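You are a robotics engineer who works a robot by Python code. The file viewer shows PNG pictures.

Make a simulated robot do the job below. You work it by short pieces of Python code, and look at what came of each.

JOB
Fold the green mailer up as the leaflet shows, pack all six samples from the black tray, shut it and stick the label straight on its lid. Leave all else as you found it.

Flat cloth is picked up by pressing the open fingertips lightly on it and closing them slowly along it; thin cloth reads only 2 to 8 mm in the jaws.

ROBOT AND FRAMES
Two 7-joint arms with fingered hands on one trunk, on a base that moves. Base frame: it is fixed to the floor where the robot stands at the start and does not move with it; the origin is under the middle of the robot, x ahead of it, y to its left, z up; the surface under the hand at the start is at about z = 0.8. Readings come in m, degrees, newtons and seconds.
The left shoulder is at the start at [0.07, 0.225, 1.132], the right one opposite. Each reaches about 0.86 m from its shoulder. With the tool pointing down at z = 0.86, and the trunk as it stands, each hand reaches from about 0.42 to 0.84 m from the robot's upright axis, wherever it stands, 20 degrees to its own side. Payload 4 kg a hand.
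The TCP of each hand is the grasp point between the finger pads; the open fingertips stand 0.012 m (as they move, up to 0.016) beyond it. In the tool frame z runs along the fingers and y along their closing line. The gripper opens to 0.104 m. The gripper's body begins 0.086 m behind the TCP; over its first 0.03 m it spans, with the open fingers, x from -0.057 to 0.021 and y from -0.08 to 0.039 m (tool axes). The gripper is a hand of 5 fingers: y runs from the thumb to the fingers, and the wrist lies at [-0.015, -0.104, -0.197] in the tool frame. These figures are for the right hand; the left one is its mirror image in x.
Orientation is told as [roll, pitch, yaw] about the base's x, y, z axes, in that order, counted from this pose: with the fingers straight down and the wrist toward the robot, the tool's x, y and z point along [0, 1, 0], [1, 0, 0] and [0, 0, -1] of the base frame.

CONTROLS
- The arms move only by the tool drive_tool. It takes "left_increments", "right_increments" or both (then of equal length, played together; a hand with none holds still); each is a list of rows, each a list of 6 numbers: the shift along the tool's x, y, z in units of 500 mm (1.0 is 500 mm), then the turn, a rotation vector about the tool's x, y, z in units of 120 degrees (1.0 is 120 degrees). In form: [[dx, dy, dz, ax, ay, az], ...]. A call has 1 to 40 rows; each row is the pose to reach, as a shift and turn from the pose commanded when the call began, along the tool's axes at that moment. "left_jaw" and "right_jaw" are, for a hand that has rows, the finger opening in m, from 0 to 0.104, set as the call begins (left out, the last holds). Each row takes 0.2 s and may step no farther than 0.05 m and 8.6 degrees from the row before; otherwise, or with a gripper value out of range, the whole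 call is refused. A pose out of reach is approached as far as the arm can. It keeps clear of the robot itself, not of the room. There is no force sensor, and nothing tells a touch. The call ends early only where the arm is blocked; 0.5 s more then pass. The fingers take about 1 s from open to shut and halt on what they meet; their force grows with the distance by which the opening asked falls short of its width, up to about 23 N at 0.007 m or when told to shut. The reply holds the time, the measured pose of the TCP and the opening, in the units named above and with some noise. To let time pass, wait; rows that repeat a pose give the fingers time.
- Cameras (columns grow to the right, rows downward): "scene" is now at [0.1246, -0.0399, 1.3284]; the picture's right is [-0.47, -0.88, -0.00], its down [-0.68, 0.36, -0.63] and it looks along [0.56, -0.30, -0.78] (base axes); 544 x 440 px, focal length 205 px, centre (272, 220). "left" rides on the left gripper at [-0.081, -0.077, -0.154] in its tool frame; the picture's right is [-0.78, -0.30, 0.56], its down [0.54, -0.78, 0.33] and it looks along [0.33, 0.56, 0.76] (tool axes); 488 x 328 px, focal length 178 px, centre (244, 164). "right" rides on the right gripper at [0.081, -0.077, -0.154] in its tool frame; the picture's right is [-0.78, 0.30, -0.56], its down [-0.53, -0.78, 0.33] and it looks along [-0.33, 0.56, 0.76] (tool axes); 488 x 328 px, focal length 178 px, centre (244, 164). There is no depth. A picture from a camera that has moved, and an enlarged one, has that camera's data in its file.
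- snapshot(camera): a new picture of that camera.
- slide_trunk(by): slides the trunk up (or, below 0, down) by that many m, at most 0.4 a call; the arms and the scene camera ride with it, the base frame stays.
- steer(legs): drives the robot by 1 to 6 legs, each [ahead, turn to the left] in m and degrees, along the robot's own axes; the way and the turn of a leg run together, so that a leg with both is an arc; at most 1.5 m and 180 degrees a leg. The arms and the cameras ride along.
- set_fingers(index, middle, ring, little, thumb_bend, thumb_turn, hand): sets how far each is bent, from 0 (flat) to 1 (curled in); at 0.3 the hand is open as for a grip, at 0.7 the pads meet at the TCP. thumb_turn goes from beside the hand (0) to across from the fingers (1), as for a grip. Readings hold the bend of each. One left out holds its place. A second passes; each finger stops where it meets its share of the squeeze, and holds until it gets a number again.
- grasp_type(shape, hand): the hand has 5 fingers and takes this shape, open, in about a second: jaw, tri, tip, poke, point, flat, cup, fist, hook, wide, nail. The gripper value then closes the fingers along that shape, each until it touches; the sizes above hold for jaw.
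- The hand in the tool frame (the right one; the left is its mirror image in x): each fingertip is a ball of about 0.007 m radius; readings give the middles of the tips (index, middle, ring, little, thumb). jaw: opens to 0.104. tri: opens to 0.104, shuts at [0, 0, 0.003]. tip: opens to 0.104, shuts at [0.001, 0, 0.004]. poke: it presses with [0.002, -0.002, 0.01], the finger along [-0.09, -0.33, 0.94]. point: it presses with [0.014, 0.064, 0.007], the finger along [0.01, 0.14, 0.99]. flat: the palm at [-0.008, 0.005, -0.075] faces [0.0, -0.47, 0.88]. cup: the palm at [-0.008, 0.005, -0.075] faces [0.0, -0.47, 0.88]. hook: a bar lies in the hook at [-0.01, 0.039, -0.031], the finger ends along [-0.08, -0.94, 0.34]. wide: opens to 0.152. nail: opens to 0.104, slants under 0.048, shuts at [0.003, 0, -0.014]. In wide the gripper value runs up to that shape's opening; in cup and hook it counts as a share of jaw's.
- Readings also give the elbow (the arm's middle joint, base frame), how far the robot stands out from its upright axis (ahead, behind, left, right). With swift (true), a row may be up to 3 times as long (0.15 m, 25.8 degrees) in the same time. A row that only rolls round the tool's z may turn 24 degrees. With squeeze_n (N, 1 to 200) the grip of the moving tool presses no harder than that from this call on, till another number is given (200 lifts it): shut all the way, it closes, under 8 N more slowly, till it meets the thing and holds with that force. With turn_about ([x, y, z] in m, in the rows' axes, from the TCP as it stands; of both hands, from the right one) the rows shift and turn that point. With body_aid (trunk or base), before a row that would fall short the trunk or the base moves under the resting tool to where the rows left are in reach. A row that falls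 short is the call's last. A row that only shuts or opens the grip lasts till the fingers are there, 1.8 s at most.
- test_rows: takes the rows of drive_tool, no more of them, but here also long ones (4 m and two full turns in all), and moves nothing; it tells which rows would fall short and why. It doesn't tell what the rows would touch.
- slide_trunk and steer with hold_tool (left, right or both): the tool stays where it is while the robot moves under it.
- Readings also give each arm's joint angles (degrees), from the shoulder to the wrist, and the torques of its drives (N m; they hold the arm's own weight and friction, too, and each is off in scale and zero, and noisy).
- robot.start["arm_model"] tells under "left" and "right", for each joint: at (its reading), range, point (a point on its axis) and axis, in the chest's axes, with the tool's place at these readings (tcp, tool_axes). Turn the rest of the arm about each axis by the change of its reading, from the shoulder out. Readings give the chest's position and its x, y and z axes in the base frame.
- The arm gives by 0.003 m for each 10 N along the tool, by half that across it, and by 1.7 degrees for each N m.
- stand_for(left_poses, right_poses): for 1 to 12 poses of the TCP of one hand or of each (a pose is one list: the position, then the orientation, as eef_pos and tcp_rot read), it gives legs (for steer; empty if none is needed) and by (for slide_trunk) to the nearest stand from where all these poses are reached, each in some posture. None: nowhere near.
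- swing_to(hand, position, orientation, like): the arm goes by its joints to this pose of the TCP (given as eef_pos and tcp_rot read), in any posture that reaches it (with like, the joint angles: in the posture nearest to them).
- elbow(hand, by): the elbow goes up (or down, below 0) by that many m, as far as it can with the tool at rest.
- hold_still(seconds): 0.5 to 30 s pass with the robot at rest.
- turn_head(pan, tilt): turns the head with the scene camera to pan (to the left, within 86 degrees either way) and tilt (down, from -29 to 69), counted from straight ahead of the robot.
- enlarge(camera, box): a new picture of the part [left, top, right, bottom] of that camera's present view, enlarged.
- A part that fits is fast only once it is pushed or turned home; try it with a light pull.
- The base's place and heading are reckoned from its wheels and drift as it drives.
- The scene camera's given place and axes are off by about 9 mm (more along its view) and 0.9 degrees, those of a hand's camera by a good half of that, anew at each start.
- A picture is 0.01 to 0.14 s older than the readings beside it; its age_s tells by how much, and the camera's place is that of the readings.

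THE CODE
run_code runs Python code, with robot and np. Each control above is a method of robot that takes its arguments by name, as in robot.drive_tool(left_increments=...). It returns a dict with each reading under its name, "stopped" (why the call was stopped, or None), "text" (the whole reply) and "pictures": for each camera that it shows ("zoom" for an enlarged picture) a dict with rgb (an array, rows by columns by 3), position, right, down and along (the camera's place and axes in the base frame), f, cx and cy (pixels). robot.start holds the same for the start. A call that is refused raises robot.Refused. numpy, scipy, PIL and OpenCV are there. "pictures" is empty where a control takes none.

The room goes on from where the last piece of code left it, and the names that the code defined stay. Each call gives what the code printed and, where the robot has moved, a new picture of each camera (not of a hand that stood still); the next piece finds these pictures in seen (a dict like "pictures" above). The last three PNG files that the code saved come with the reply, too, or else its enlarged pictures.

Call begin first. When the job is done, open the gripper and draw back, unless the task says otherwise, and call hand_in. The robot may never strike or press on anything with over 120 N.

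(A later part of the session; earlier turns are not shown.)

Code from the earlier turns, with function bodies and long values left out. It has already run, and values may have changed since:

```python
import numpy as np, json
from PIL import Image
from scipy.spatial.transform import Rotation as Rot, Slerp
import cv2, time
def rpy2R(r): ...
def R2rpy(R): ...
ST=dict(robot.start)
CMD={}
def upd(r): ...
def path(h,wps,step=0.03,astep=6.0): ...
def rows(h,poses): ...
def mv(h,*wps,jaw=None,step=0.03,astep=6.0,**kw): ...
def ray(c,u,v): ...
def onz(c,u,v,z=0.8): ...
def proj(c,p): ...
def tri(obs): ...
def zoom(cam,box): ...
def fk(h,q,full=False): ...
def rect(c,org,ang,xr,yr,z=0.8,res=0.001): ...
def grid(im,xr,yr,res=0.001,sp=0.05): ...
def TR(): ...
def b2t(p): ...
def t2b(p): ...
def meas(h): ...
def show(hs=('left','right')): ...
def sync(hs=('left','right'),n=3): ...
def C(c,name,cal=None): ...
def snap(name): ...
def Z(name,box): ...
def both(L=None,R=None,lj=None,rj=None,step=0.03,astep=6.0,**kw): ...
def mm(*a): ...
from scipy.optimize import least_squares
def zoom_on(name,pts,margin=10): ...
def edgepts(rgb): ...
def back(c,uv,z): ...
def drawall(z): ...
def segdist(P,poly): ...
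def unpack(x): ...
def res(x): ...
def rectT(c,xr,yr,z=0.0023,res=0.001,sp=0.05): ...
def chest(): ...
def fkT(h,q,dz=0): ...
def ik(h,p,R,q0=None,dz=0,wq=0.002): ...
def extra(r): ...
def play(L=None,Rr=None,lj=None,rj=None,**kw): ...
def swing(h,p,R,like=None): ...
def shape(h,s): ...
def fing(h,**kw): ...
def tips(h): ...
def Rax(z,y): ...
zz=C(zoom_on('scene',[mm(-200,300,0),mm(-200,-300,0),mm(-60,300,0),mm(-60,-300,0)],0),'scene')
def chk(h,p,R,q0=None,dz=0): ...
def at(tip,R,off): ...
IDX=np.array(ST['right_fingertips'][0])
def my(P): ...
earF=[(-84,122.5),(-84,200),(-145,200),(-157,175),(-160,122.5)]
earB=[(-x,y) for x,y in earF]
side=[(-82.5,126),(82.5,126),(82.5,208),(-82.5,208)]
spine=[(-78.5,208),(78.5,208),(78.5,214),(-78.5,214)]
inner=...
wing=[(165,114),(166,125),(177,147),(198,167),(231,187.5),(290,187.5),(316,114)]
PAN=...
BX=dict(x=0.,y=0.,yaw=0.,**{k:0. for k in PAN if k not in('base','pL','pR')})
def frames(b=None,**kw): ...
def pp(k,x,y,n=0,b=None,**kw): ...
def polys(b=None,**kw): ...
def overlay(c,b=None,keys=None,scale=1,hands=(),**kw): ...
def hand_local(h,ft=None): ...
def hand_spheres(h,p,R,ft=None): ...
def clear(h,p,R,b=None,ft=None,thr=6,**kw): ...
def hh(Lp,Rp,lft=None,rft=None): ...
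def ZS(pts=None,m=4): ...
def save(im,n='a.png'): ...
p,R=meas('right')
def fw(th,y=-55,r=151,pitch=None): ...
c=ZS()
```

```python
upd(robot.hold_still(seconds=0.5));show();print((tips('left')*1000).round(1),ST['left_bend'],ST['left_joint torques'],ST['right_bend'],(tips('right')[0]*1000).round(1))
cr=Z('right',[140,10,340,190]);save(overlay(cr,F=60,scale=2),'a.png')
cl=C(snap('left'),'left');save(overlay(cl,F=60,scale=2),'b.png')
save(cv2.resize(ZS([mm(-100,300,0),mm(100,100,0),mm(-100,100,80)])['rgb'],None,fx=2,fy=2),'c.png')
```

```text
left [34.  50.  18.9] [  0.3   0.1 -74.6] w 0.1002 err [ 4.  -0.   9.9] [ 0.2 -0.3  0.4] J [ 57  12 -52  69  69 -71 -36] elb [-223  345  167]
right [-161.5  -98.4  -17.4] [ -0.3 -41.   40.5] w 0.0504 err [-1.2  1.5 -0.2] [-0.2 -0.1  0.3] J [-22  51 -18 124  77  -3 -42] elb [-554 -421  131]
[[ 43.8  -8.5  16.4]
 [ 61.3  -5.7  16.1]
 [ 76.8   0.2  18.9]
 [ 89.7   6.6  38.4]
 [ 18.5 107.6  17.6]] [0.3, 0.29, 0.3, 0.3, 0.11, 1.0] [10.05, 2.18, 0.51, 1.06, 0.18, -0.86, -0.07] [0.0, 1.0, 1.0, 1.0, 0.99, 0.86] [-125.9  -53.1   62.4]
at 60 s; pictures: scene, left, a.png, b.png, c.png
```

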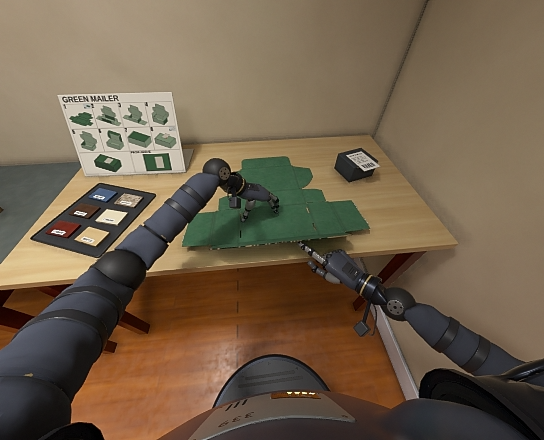

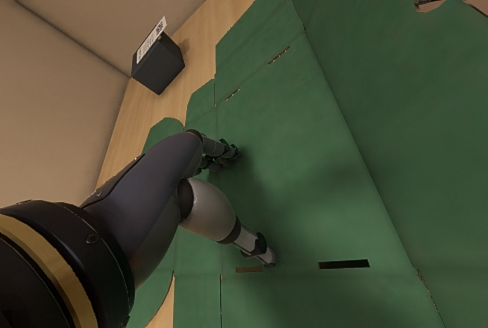

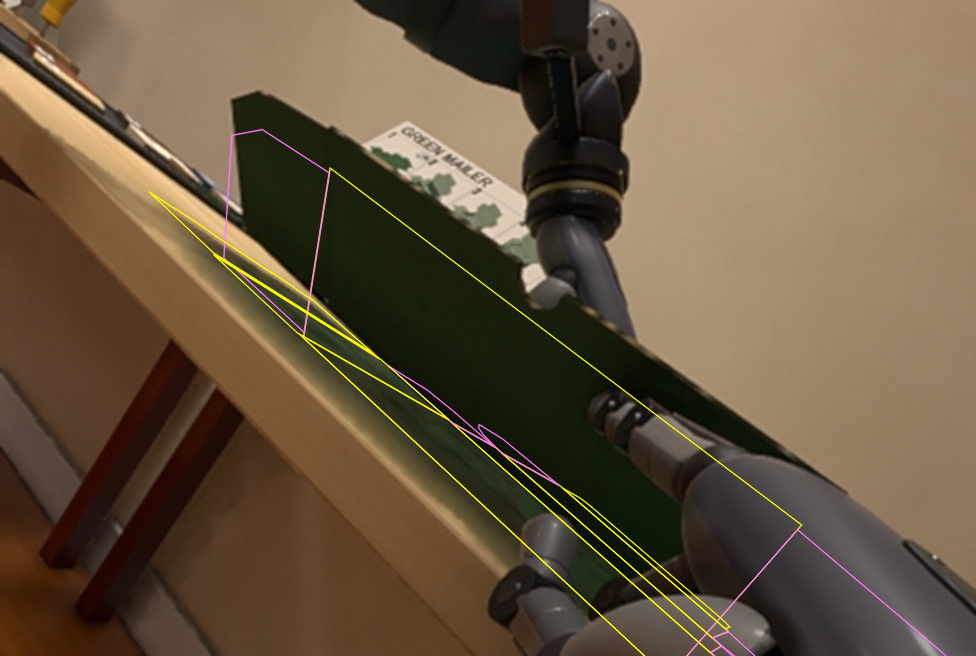

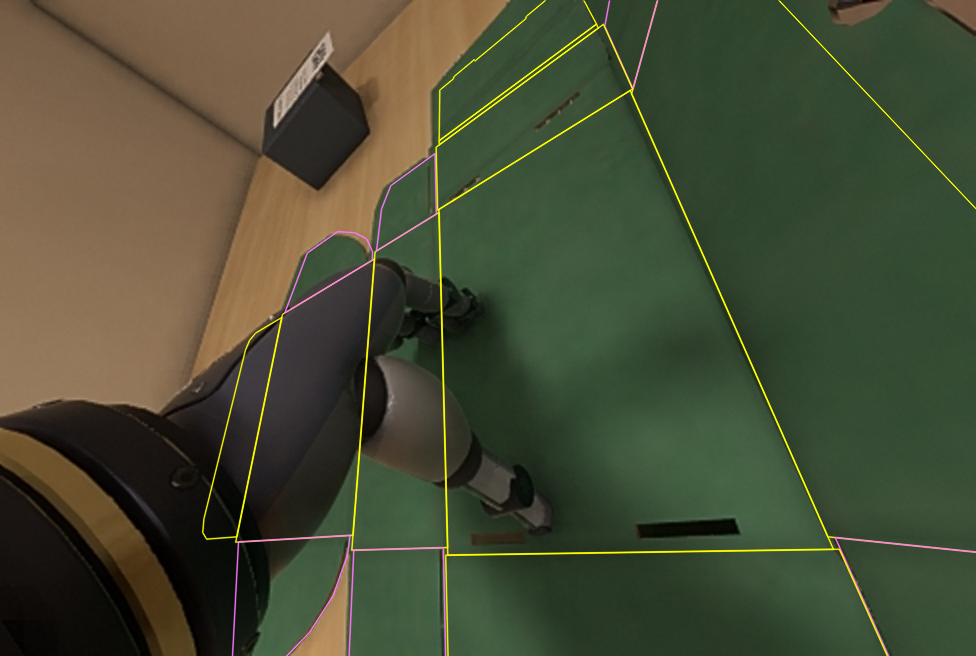

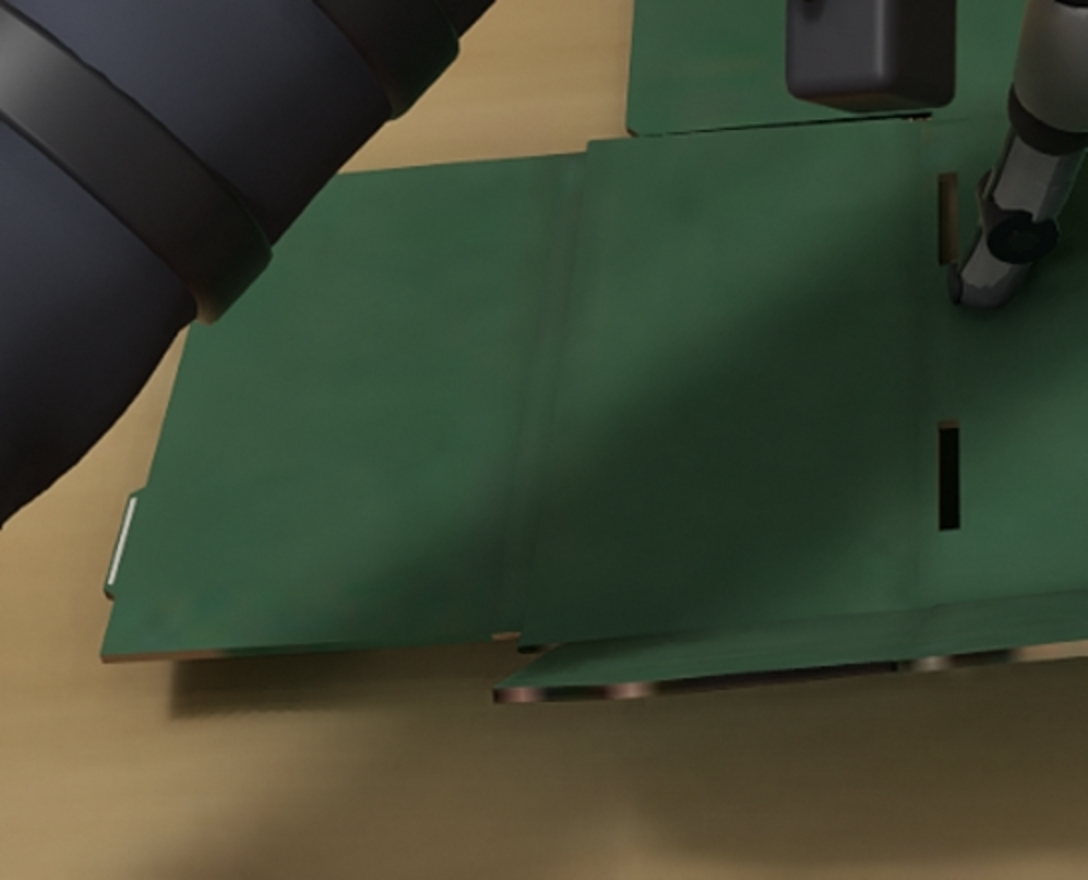

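```python
mv('right',*[fw(t) for t in range(65,126,5)])
upd(robot.hold_still(seconds=1));show();print(ST['left_joint torques'],ST['right_joint torques'])
c=ZS([mm(-170,220,0),mm(-170,-220,0),mm(80,220,80),mm(80,-220,80)]);save(overlay(c,F=125,scale=2),'a.png')
mv('right',*[fw(t) for t in range(120,69,-10)],at(mm(-190,-90,70),[0,-41,40],IDX))
upd(robot.hold_still(seconds=1));print(ST['right_joint torques'])
c=ZS([mm(-170,220,0),mm(-170,-220,0),mm(80,220,80),mm(80,-220,80)]);save(overlay(c,F=90,scale=2),'b.png')
```

```text
right [-110.5 -120.8   40.8] [-0.2 -3.1 40.4] w 0.05 err [0.4 1.  0.3] [ 0.2 -0.6  0.4] J [ 15  40 -16 126  50 -80   0] elb [-410 -371   90]
left [32.3 50.6 12.7] [  0.2  -0.9 -74.5] w 0.0989 err [2.3 0.6 3.7] [-0.8 -0.4  0.5] J [ 56  13 -52  70  70 -70 -36] elb [-226  344  159]
right [-111.4 -122.4   41.5] [-0.2 -2.9 40.1] w 0.0522 err [-0.4 -0.6  1. ] [ 0.1 -0.4  0.1] J [ 15  40 -16 126  50 -80   0] elb [-408 -370   88]
[15.64, 1.01, 1.83, 2.26, 0.12, -0.32, -0.04] [10.74, 5.57, 8.03, 2.52, -0.54, 0.85, 0.25]
right [-228.  -133.1   -4.8] [  0.  -41.1  40.1] w 0.0485 err [-1.1  1.8 -0. ] [ 0.1 -0.1  0.1] J [-38  74 -21 130  74  23 -34] elb [-537 -482  244]
[3.1, 7.1, 5.59, 3.54, -0.3, 0.84, 0.07]
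at 70 s; pictures: scene, right, left, a.png, b.png
```

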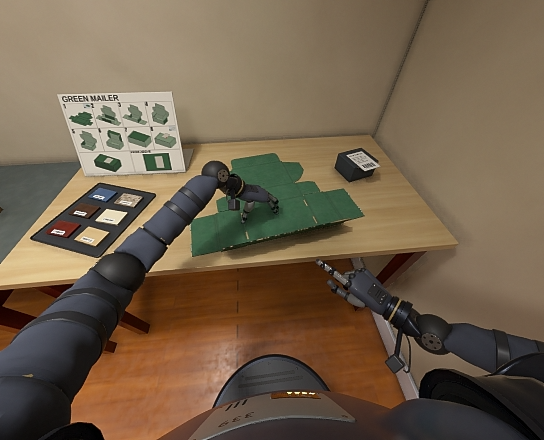

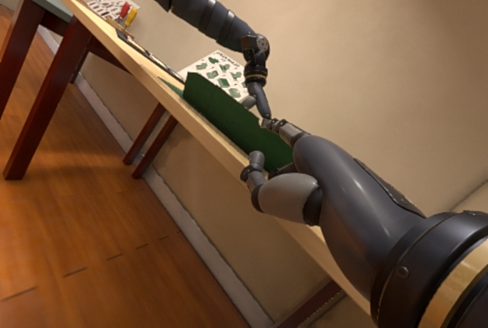

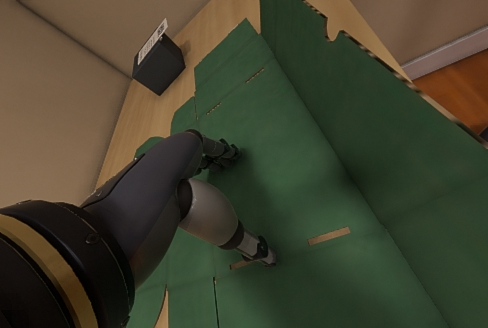

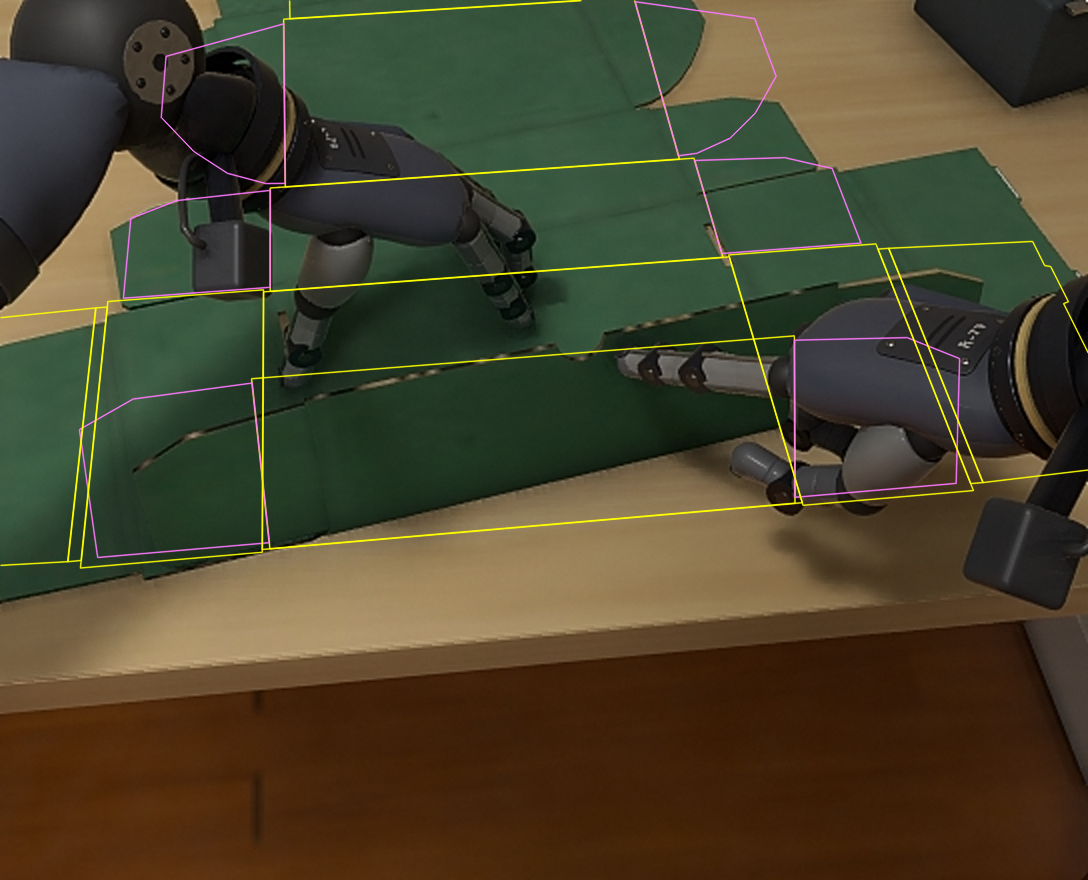

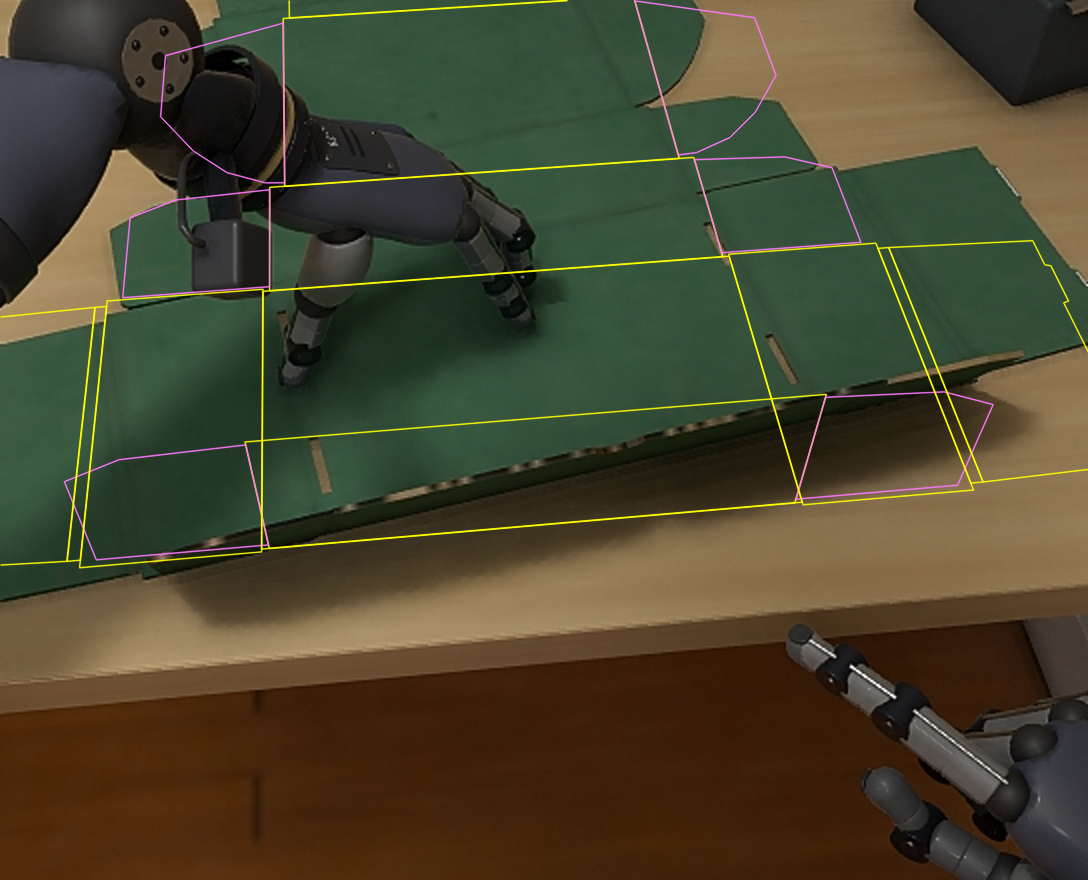

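```python
def fit(obs,keys,apply=True,sc=2):
    def f(x):
        Fm=frames(**dict(zip(keys,x)));o=[]
        for c,k,px,py,u,v in obs:
            R,t=Fm[k];o+=list(proj(c,R@mm(px,py,1)+t)*sc-np.array([u,v]))
        return np.r_[o,(x-x0)*0.01]
    x0=np.array([BX.get(k,0) for k in keys],float);s=least_squares(f,x0)
    d={k:round(float(v),1) for k,v in zip(keys,s.x)};print(d,'res',np.round(s.fun[:2*len(obs)],0).tolist())
    if apply: BX.update(d)
    return d
BX['F']=70
fit([(c,'base',-43,-120,782,358),(c,'base',-43,120,320,465),(c,'base',43,-120,716,243),(c,'IR',75.5,-294,977,148),(c,'eFR',-145,-200,1022,353),(c,'F',-162,10,585,453)],['x','y','yaw','F'])
c=ZS();save(overlay(c,scale=2),'a.png')
```

```text
{'x': 27.0, 'y': -10.3, 'yaw': 9.8, 'F': 60.8} res [-2.0, 2.0, -5.0, -1.0, 1.0, 1.0, -1.0, 0.0, -1.0, 2.0, 7.0, -3.0]
at 70 s; pictures: a.png
```

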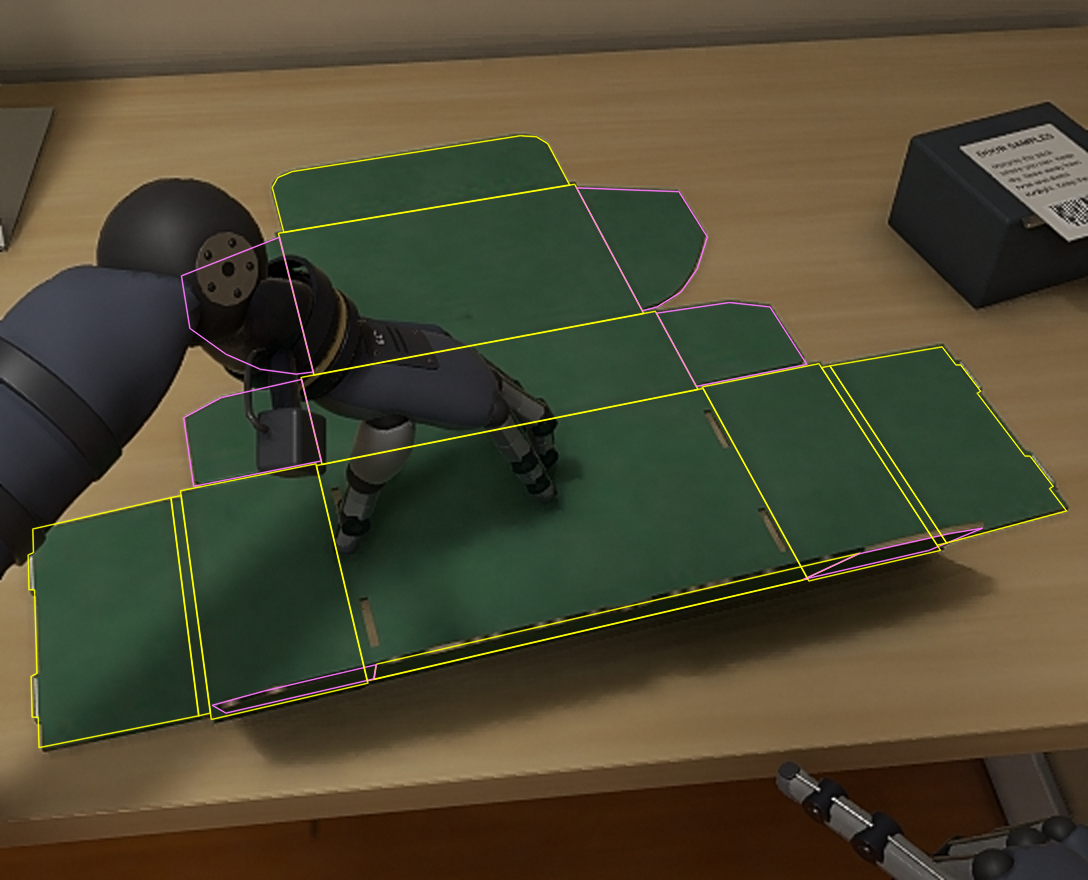

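```python
def Rz(a): return Rot.from_euler('z',a,degrees=True).as_matrix()
def dragpose(h,x,y,yaw):
    p,R=CMD[h];D=Rz(yaw-BX['yaw']);return (D@(p-mm(BX['x'],BX['y'],0))+mm(x,y,0),D@R)
mv('right',at(mm(-190,-120,110),[0,-35,40],IDX))
mv('left',dragpose('left',0,30,0),step=0.008,astep=2)
BX.update(x=0,y=30,yaw=0)
p,R=CMD['left'];mv('left',(p+mm(0,0,30),R))
sync();
c=ZS();save(overlay(c,scale=2),'a.png')
```

```text
right [-233.2 -169.7   43. ] [  0.1 -35.3  40.2] w 0.0485 err [-0.5  0.   1.4] [ 0.3 -0.2  0.3] J [-41 111 -27 138  92  48 -32] elb [-411 -476  402]
left [13.1 86.7 13.8] [  0.3  -1.1 -84.8] w 0.0988 err [-0.1 -2.3  4.8] [-1.1 -0.4  0. ] J [ 55  17 -50  72  77 -75 -48] elb [-234  370  159]
left [13.  87.9 39.8] [  0.1  -0.2 -84.9] w 0.0979 err [-0.2 -1.   0.8] [-0.2 -0.1 -0.1] J [ 57  17 -50  73  77 -78 -46] elb [-228  372  166]
at 75 s; pictures: scene, right, left, a.png
```

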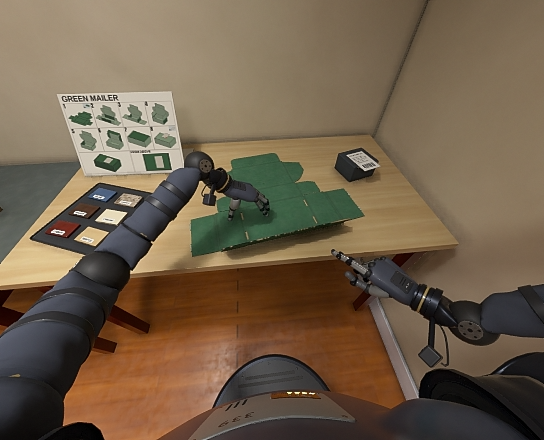

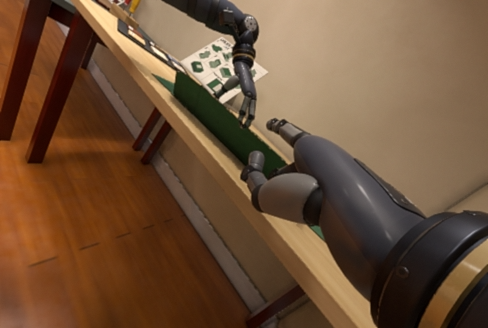

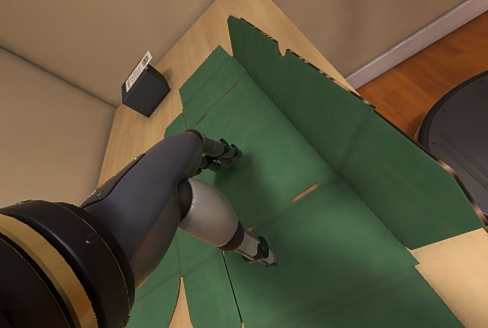

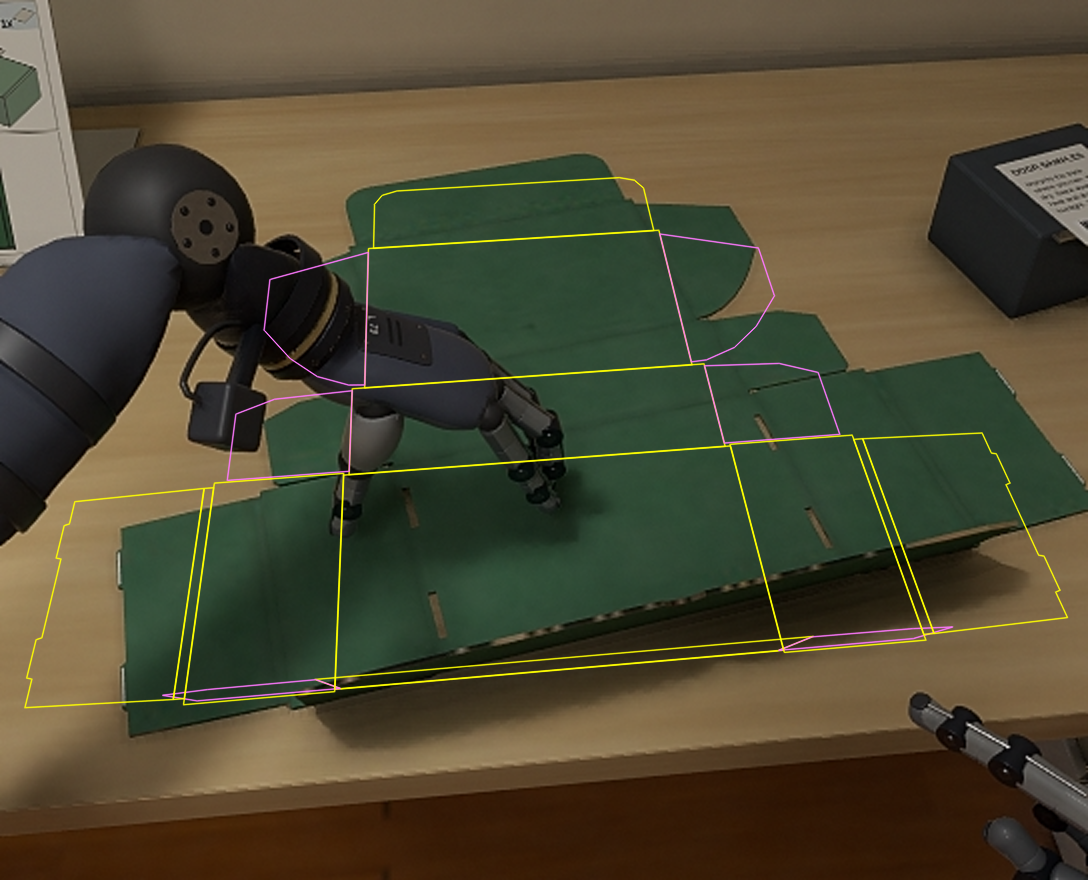

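```python
BX.update(x=27,y=-10.3,yaw=9.8)
def B(x,y,z): return Rz(BX['yaw'])@mm(x,y,z)+mm(BX['x'],BX['y'],0)
def BR(r,p,y): return Rz(BX['yaw'])@rpy2R([r,p,y])
def force(h,t0):
    P,Q,pts,axs=fkT(h,ST[h+'_joint angles']);J=np.array([np.r_[np.cross(a,P-p),a] for p,a in zip(pts,axs)])
    dt=np.array(ST[h+'_joint torques'])-t0
    return -np.linalg.lstsq(J[:,:3],dt,rcond=None)[0]
shape('left','wide');print(ST['left_fingertips'])
mv('left',(B(15,0,25),BR(0,0,-90)));
mv('left',(B(15,0,5),None));t0=np.array(ST['left_joint torques']);print((tips('left')[:,2]*1000).round(1))
for z_ in(-1,-4,-7,-10):
    mv('left',(B(15,0,z_),None));print((tips('left')[:,2]*1000).round(1),ST['left_bend'],force('left',t0).round(1))
```

```text
[[-0.0053, 0.0818, -0.0133], [0.0115, 0.0797, -0.0108], [0.0277, 0.0816, -0.0144], [0.0453, 0.075, -0.0346], [0.0, -0.0835, -0.0148]]
left [41.6 -5.9 25.8] [ -0.1  -0.1 -80. ] w 0.1514 err [-0.2  1.8  0.8] [-0.1  0.1  0.2] J [ 62   3 -54  57  72 -71 -42] elb [-205  289  188]
left [36.9 -6.7  4. ] [ -0.1  -0.1 -80. ] w 0.1514 err [-4.9  1.1 -1. ] [-0.1  0.1  0.2] J [ 60   3 -54  56  71 -69 -43] elb [-206  290  178]
[18.9 16.3 20.7 42.4 19.3]
left [38.2 -6.1 -1.6] [ -0.1  -0.1 -80. ] w 0.1514 err [-3.6  1.6 -0.6] [-0.1  0.1  0.2] J [ 60   3 -54  56  71 -69 -44] elb [-210  286  175]
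[13.3 10.7 15.1 36.8 13.7] [0.14, 0.16, 0.13, 0.0, 0.0, 1.0] [-0.7  1.7  0.2]
left [41.3 -4.7 -2.7] [ -0.1  -0.1 -80. ] w 0.1514 err [-0.4  3.   1.3] [-0.1  0.1  0.2] J [ 60   3 -54  55  71 -68 -44] elb [-210  286  175]
[12.2  9.6 14.  35.7 12.6] [0.14, 0.16, 0.13, 0.0, 0.0, 1.0] [-1.7  2.3  0.9]
left [40.3 -6.4 -4. ] [  0.1  -0.5 -80.1] w 0.1515 err [-1.5  1.4  3. ] [-0.5 -0.2  0.1] J [ 59   2 -54  55  71 -68 -45] elb [-212  283  174]
[11.4 10.7 13.4 35.1 10.7] [0.14, 0.16, 0.13, 0.0, 0.0, 1.0] [-0.5  2.4  5. ]
left [41.1 -5.9 -4.9] [  0.3  -0.7 -80.1] w 0.1521 err [-0.7  1.9  5.1] [-0.6 -0.4  0.1] J [ 59   2 -54  54  71 -68 -45] elb [-212  283  174]
[10.8 10.  12.9 34.6  9.7] [0.14, 0.16, 0.13, 0.0, 0.0, 1.0] [-1.5  1.7  7.2]
at 80 s; pictures: scene, left
```

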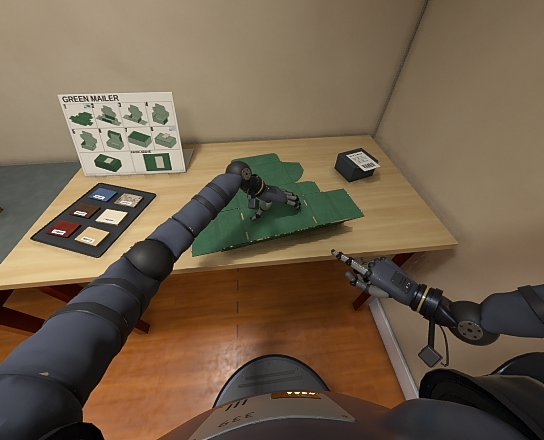

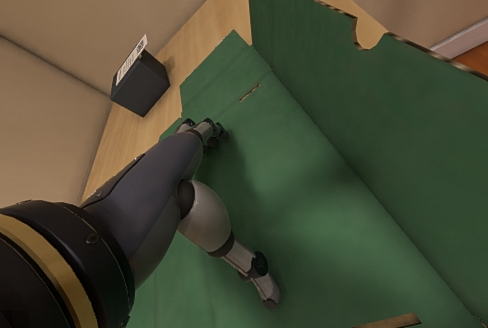

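```python
mv('left',dragpose('left',0,30,0),step=0.008,astep=2);print(force('left',t0).round(1))
c=ZS();save(overlay(c,scale=2,x=0,y=30,yaw=0),'a.png')
```

```text
left [14.6 30.7 -4.3] [  0.1  -0.9 -89.8] w 0.1521 err [-0.4  0.7  5.7] [-0.9 -0.1  0.2] J [ 57   9 -53  62  76 -74 -53] elb [-221  319  163]
[ 2.8 -2.6  5.3]
at 81 s; pictures: scene, left, a.png
```

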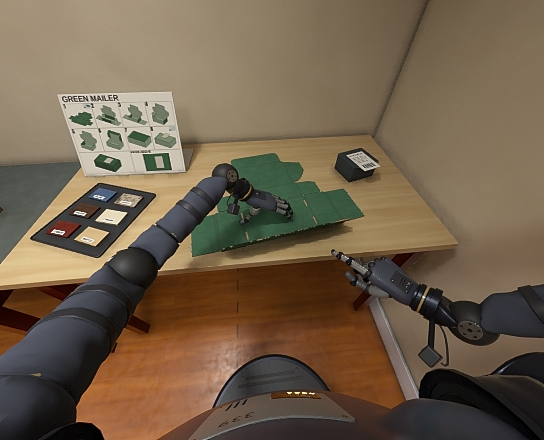

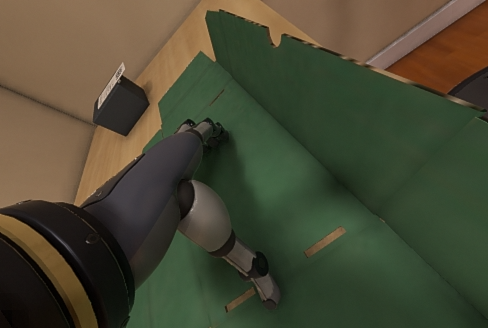

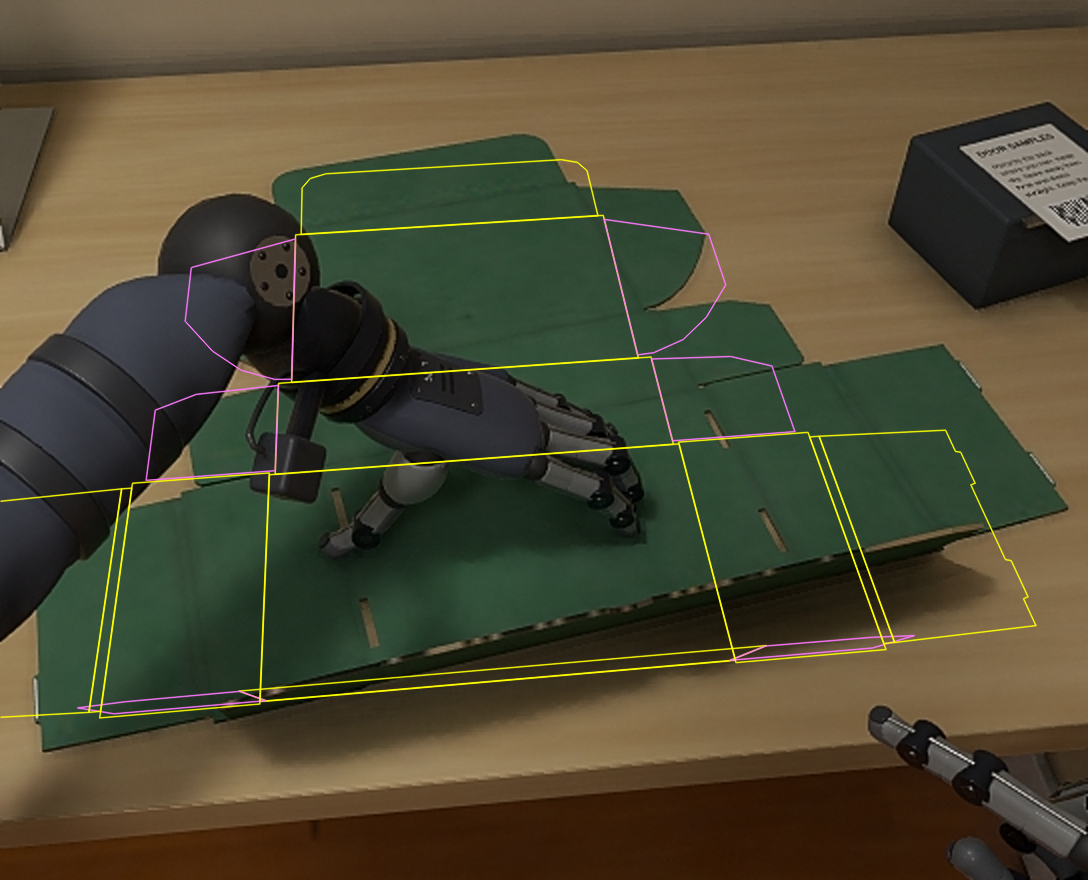

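```python
p,R=CMD['left'];mv('left',(p+mm(0,0,20),R),(B(15,0,10),BR(0,0,-90)));upd(robot.hold_still(seconds=0.5));t0=np.array(ST['left_joint torques'])
mv('left',(B(15,0,-17),None),step=0.006);print((tips('left')[:,2]*1000).round(1),ST['left_bend'],force('left',t0).round(1))
def fw(th,y=-20,r=149,pitch=None):
    pitch=-35+max(0,th-70)*0.6 if pitch is None else pitch
    return at(pp('F',-r,y,-8.5,F=th),BR(0,pitch,25),IDX)
for th in(50,60,90,122): print(th,clear('right',*fw(th),F=max(th,61)),hh(CMD['left'],fw(th)))
mv('right',at(B(-175,-40,60),BR(0,-35,25),IDX),fw(50))
mv('right',*[fw(t) for t in range(57,123,5)])
upd(robot.hold_still(seconds=1));show();print(force('left',t0).round(1),ST['right_bend'],(tips('right')[0]*1000).round(1),pp('F',-149,-20,-8.5,F=122)*1000)
FR=lambda:[B(-170,220,0),B(-170,-220,0),B(80,220,80),B(80,-220,80)]
c0=ZS(FR());save(overlay(c0,F=122,scale=2),'a.png')
mv('right',*[fw(t) for t in range(112,69,-10)],at(B(-175,-60,80),BR(0,-35,25),IDX))
upd(robot.hold_still(seconds=1))
c=ZS(FR());save(overlay(c,F=87,scale=2),'b.png')
```

```text
left [39.8 -4.8  9.3] [ -0.   -0.1 -80.3] w 0.1521 err [-2.   2.9 -0.7] [-0.1 -0.  -0.1] J [ 60   3 -53  57  70 -70 -43] elb [-210  288  180]
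left [41.3 -6.8 -8.2] [  0.6  -1.  -80.2] w 0.1521 err [-0.5  1.   8.8] [-0.9 -0.8  0. ] J [ 59   2 -53  54  70 -68 -46] elb [-214  283  173]
[ 7.9  8.4 10.1 31.9  7.2] [0.14, 0.15, 0.13, 0.0, 0.0, 1.0] [ 0.3  3.3 15.7]
50 {'lit-table': 5} (119, 'palm', 'idx')
60 {'idx-F': 1} (110, 'palm', 'idx')
90 {'idx-F': 0} (77, 'palm', 'idx')
122 {'idx-F': 1} (40, 'palm', 'idx')
right [-145.9  -98.7  -21.9] [ -0.5 -34.9  34.8] w 0.0485 err [ 0.1 -0.8 -1.4] [-0.4 -0.2 -0.3] J [  1  64 -46 126 142  20 -95] elb [-478 -459  176]
>> right hand out of reach, approached as far as the arm can: row 10 (row 10: joint 3, 5 at its end (1 is at the shoulder); short by 0.006 m and 3.0 degrees)
STOPPED None
right [-108.3 -100.6   20.3] [ -0.1 -18.8  34.7] w 0.048 err [ 0.2 -0.6 -0.8] [-0.   0.1 -0.1] J [ 106   56 -146  129  164   34  -71] elb [-304 -433  369]
Traceback (most recent call last):
  File "code24", line 9, in <module>
    mv('right',*[fw(t) for t in range(57,123,5)])
    ~~^^^^^^^^^^^^^^^^^^^^^^^^^^^^^^^^^^^^^^^^^^^
  File "code2", line 59, in mv
    r=play(L=ps,lj=jaw,**kw) if h=='left' else play(Rr=ps,rj=jaw,**kw)
                                               ~~~~^^^^^^^^^^^^^^^^^^^
  File "code13", line 27, in play
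    raise RuntimeError('stopped')
RuntimeError: stopped
at 92 s; pictures: scene, right, left
```

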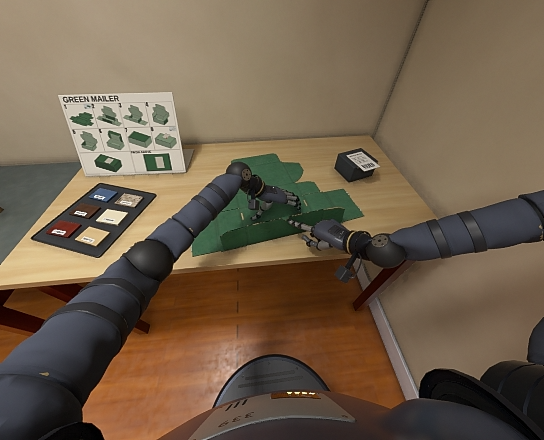

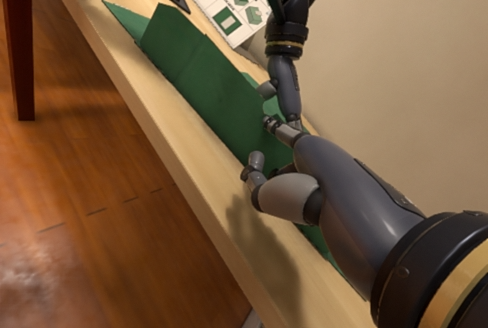

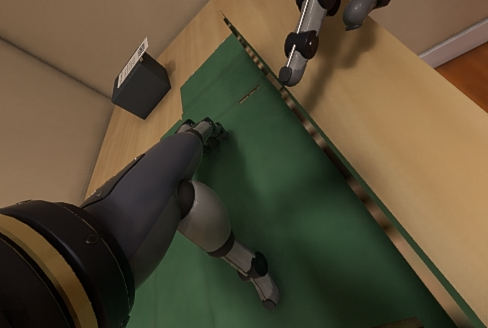

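```python
p,R=CMD['right']
r=robot.test_rows(right_increments=rows('right',path('right',[(p+mm(-40,-20,40),R)])));print(r['text']);print({k:v for k,v in r.items() if k not in('text',)})
mv('right',(p+mm(-40,-20,40),R))
def fw(th,y=-20,r=149):
    return at(pp('F',-r,y,-8.5,F=th),BR(0,-15+max(0,th-80)*0.3,30),IDX)
for th in(55,90,122): q=chk('right',*fw(th),q0=[25,40,-30,120,50,-60,0]);print(clear('right',*fw(th),F=max(th,70)))
q=chk('right',*at(B(-170,-50,110),BR(0,-15,30),IDX),q0=[25,40,-30,120,50,-60,0])
```

```text
right hand would fall short: row 1, 2 (row 1: joint 3, 5 at its end (1 is at the shoulder); short by 0.021 m and 1.0 degrees; another posture of the arm reaches the last pose; with body_aid the robot looks for a place from which the rows are in reach)
right fingertips at the last pose, as now bent (base frame): [[0.414, -0.265, 0.911], [0.319, -0.322, 0.913], [0.319, -0.337, 0.918], [0.321, -0.349, 0.921], [0.355, -0.282, 0.895]]
{'stopped': None, 'right hand would fall short': 'row 1, 2 (row 1: joint 3, 5 at its end (1 is at the shoulder); short by 0.021 m and 1.0 degrees; another posture of the arm reaches the last pose; with body_aid the robot looks for a place from which the rows are in reach)', 'right fingertips at the last pose, as now bent (base frame)': [[0.414, -0.265, 0.911], [0.319, -0.322, 0.913], [0.319, -0.337, 0.918], [0.321, -0.349, 0.921], [0.355, -0.282, 0.895]], 'pictures': {}}
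>> right hand out of reach, approached as far as the arm can: row 1 (row 1: joint 3, 5 at its end (1 is at the shoulder); short by 0.021 m and 1.0 degrees)
STOPPED None
right [-113.2 -104.    30.8] [  0.2 -20.7  34.2] w 0.0478 err [ 1.3 -0.9  2.4] [ 0.4 -0.5 -0.4] J [ 107   60 -146  131  162   33  -71] elb [-320 -442  367]
Traceback (most recent call last):
  File "code25", line 4, in <module>
    mv('right',(p+mm(-40,-20,40),R))
    ~~^^^^^^^^^^^^^^^^^^^^^^^^^^^^^^
  File "code2", line 59, in mv
    r=play(L=ps,lj=jaw,**kw) if h=='left' else play(Rr=ps,rj=jaw,**kw)
                                               ~~~~^^^^^^^^^^^^^^^^^^^
  File "code13", line 27, in play
    raise RuntimeError('stopped')
RuntimeError: stopped
at 94 s; pictures: scene, right
```

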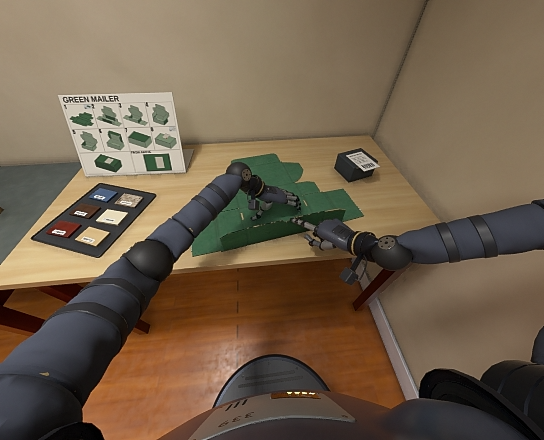

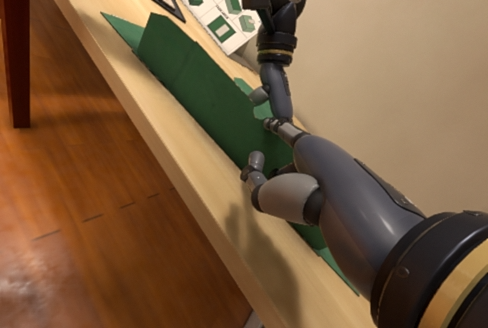

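```python
def test(h,*wps):
    ps=path(h,wps,0.03,6.0)
    if len(ps)>40: ps=ps[::int(np.ceil(len(ps)/39))]+[ps[-1]]
    r=robot.test_rows(**{h+'_increments':rows(h,ps)});s=r.get(h+' hand would fall short');return s
tip=tips('right')[0]
for pit in(-35,-50,-60):
    print(pit,test('right',at(tip+mm(-30,-15,10),[0,pit,34],IDX),at(mm(-130,-120,200),[0,pit,34],IDX)))
```

```text
-35 row 8 (row 8: joint 4 at its end (1 is at the shoulder); short by 0.018 m and 0.0 degrees; the last pose is in reach with the trunk moved by 0.05 m; with body_aid the robot looks for a place from which the rows are in reach)
-50 None
-60 None
at 94 s; pictures: scene
```

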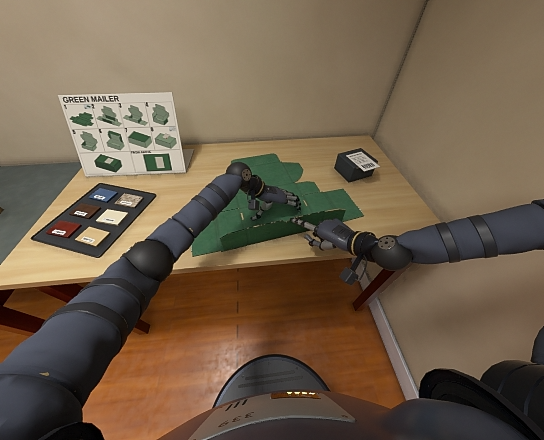

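```python
w=[at(tip+mm(-30,-15,25),[0,-42,34],IDX),at(mm(-110,-130,190),[0,-45,34],IDX),at(mm(0,-200,230),[0,-45,34],IDX)]
print(test('right',*w));mv('right',*w)
tg=at(mm(0,-200,220),[0,-15,34],IDX)
q=chk('right',*tg,q0=[45,50,-40,115,50,-70,10])
swing('right',*tg,like=q)
def fw(th,y=-20,r=149):
    return at(pp('F',-r,y,-8.5,F=th),BR(0,-15+max(0,th-80)*0.3,30),IDX)
for th in(55,90,122): q=chk('right',*fw(th),q0=[25,40,-30,120,50,-60,0]);print(clear('right',*fw(th),F=max(th,70)))
FR=lambda:[B(-170,220,0),B(-170,-220,0),B(80,220,80),B(80,-220,80)]
c=ZS(FR());save(overlay(c,F=70,scale=2),'b.png')
```

```text
None
right [ -35.4 -234.4  149.2] [ -0.1 -44.4  34. ] w 0.0486 err [ 1.6  3.4 -2.2] [-0.4  0.5 -0.1] J [  84   88 -106  115   60   12   19] elb [-462 -496  325]
right [ 17  62   3 117  80 -68  -7] err 0.0 elb [-433. -457.  191.] wr [-181. -353.  341.]
right [ -63.9 -256.2  178.6] [ -0.2 -14.9  34.1] w 0.0486 err [-0.  -0.4  0.7] [-0.2 -0.   0.1] J [ 17  65   1 117  81 -65  -6] elb [-433 -465  205]
right [ -2  56 -21 133  43 -47   9] err 0.0 elb [-484. -435.  142.] wr [-260. -222.  173.]
{}
right [ 11  51 -24 129  49 -58   7] err 0.0 elb [-438. -416.  126.] wr [-218. -212.  203.]
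{'idx-F': 0}
right [ 28  46 -32 120  52 -72   8] err 0.0 elb [-371. -393.  130.] wr [-161. -189.  233.]
{'idx-F': 1}
at 101 s; pictures: scene, right, b.png
```

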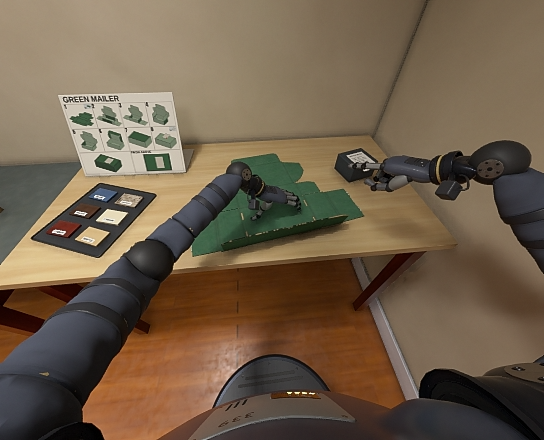

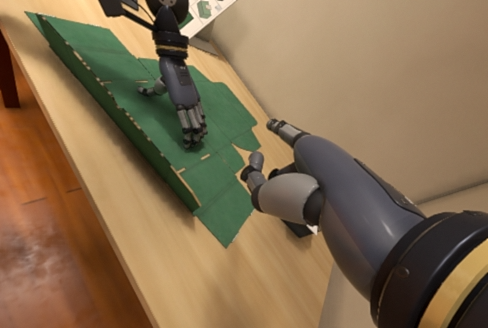

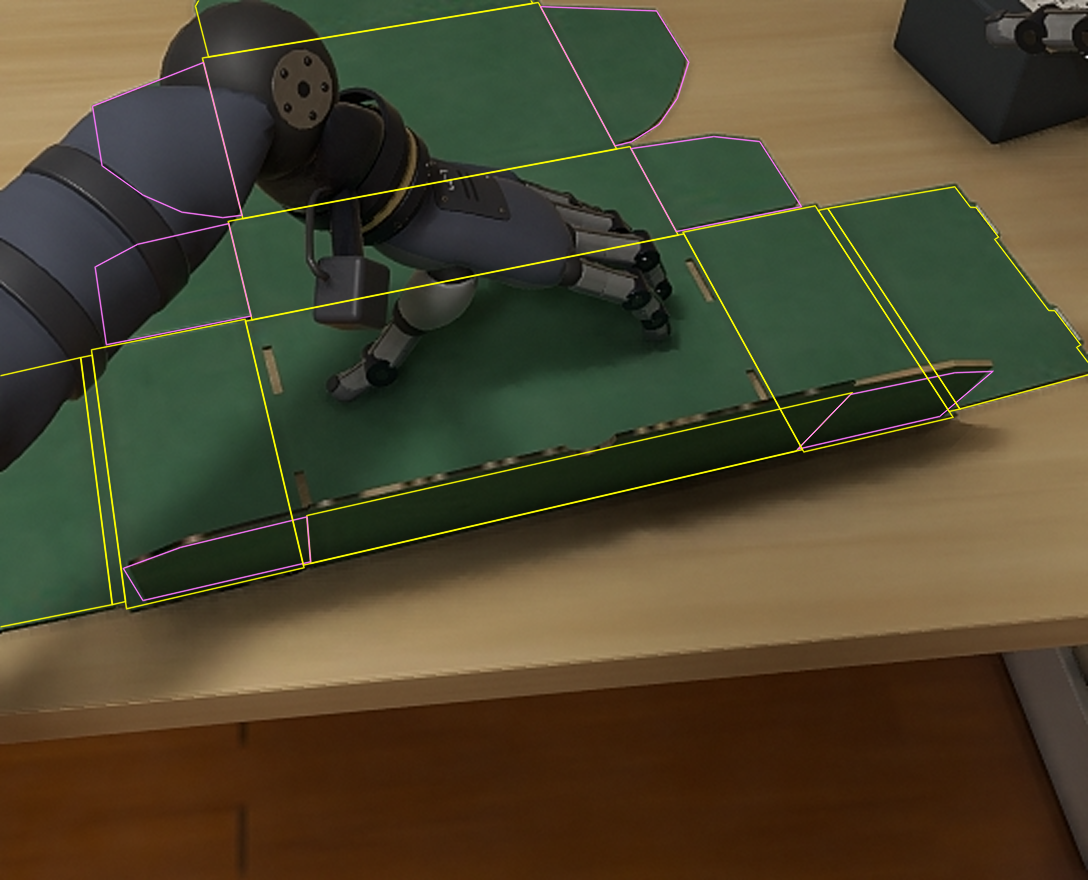

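```python
def go(h,*wps,**kw):
    s=test(h,*wps)
    if s: print('TEST',s); raise RuntimeError('would fall short')
    return mv(h,*wps,**kw)
fit([(c,'eFR',-145,-200,992,362),(c,'F',-162,-122.5,855,382),(c,'F',-162,122.5,308,506)],['F'])
go('right',at(B(-150,-50,130),BR(0,-15,30),IDX),fw(55))
go('right',*[fw(t) for t in range(62,113,5)])
upd(robot.hold_still(seconds=1));show();print(force('left',t0).round(1),ST['right_bend'],(tips('right')[0]*1000).round(1),pp('F',-149,-20,-8.5,F=112)*1000)
c0=ZS(FR());save(overlay(c0,F=112,scale=2),'a.png')
go('right',*[fw(t) for t in range(102,69,-10)],at(B(-140,-60,100),BR(0,-15,30),IDX))
upd(robot.hold_still(seconds=1))
c=ZS(FR());save(overlay(c,F=85,scale=2),'b.png')
```

```text
{'F': 72.3} res [-2.0, 3.0, -6.0, 2.0, -3.0, 0.0]
right [-151.8 -111.5   11.5] [ -0.1 -14.8  39.9] w 0.0486 err [0.8 2.2 1.6] [-0.2  0.1  0.1] J [ -5  46 -13 133  45 -55   0] elb [-497 -401   98]
right [ -93.8 -106.6   41.6] [-0.2 -5.8 40. ] w 0.0506 err [ 0.6 -0.1  1.7] [ 0.1 -0.4  0.2] J [ 19  42 -22 123  50 -73   2] elb [-397 -381  101]
left [40.6 -8.5 -5.1] [  0.6  -1.5 -80.4] w 0.1518 err [-1.2 -0.7 11.9] [-1.4 -0.8 -0.2] J [ 59   3 -54  54  72 -67 -46] elb [-211  289  175]
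right [ -93.7 -106.9   40.3] [-0.1 -5.8 40. ] w 0.0501 err [ 0.8 -0.3  0.4] [ 0.2 -0.4  0.2] J [ 19  42 -22 123  50 -73   2] elb [-401 -378   99]
[ 2.4  0.2 14.9] [0.01, 1.0, 1.0, 1.0, 0.99, 0.86] [-29.8 -39.9  71.6] [-32.07837116 -40.8007703   67.43265815]
right [-158.  -156.5   57. ] [ -0.1 -15.1  39.9] w 0.0484 err [ 0.6 -1.3 -0.9] [-0.  -0.1  0.1] J [-11  56   0 136  59 -53  -1] elb [-512 -442  150]
at 110 s; pictures: scene, right, a.png, b.png
```

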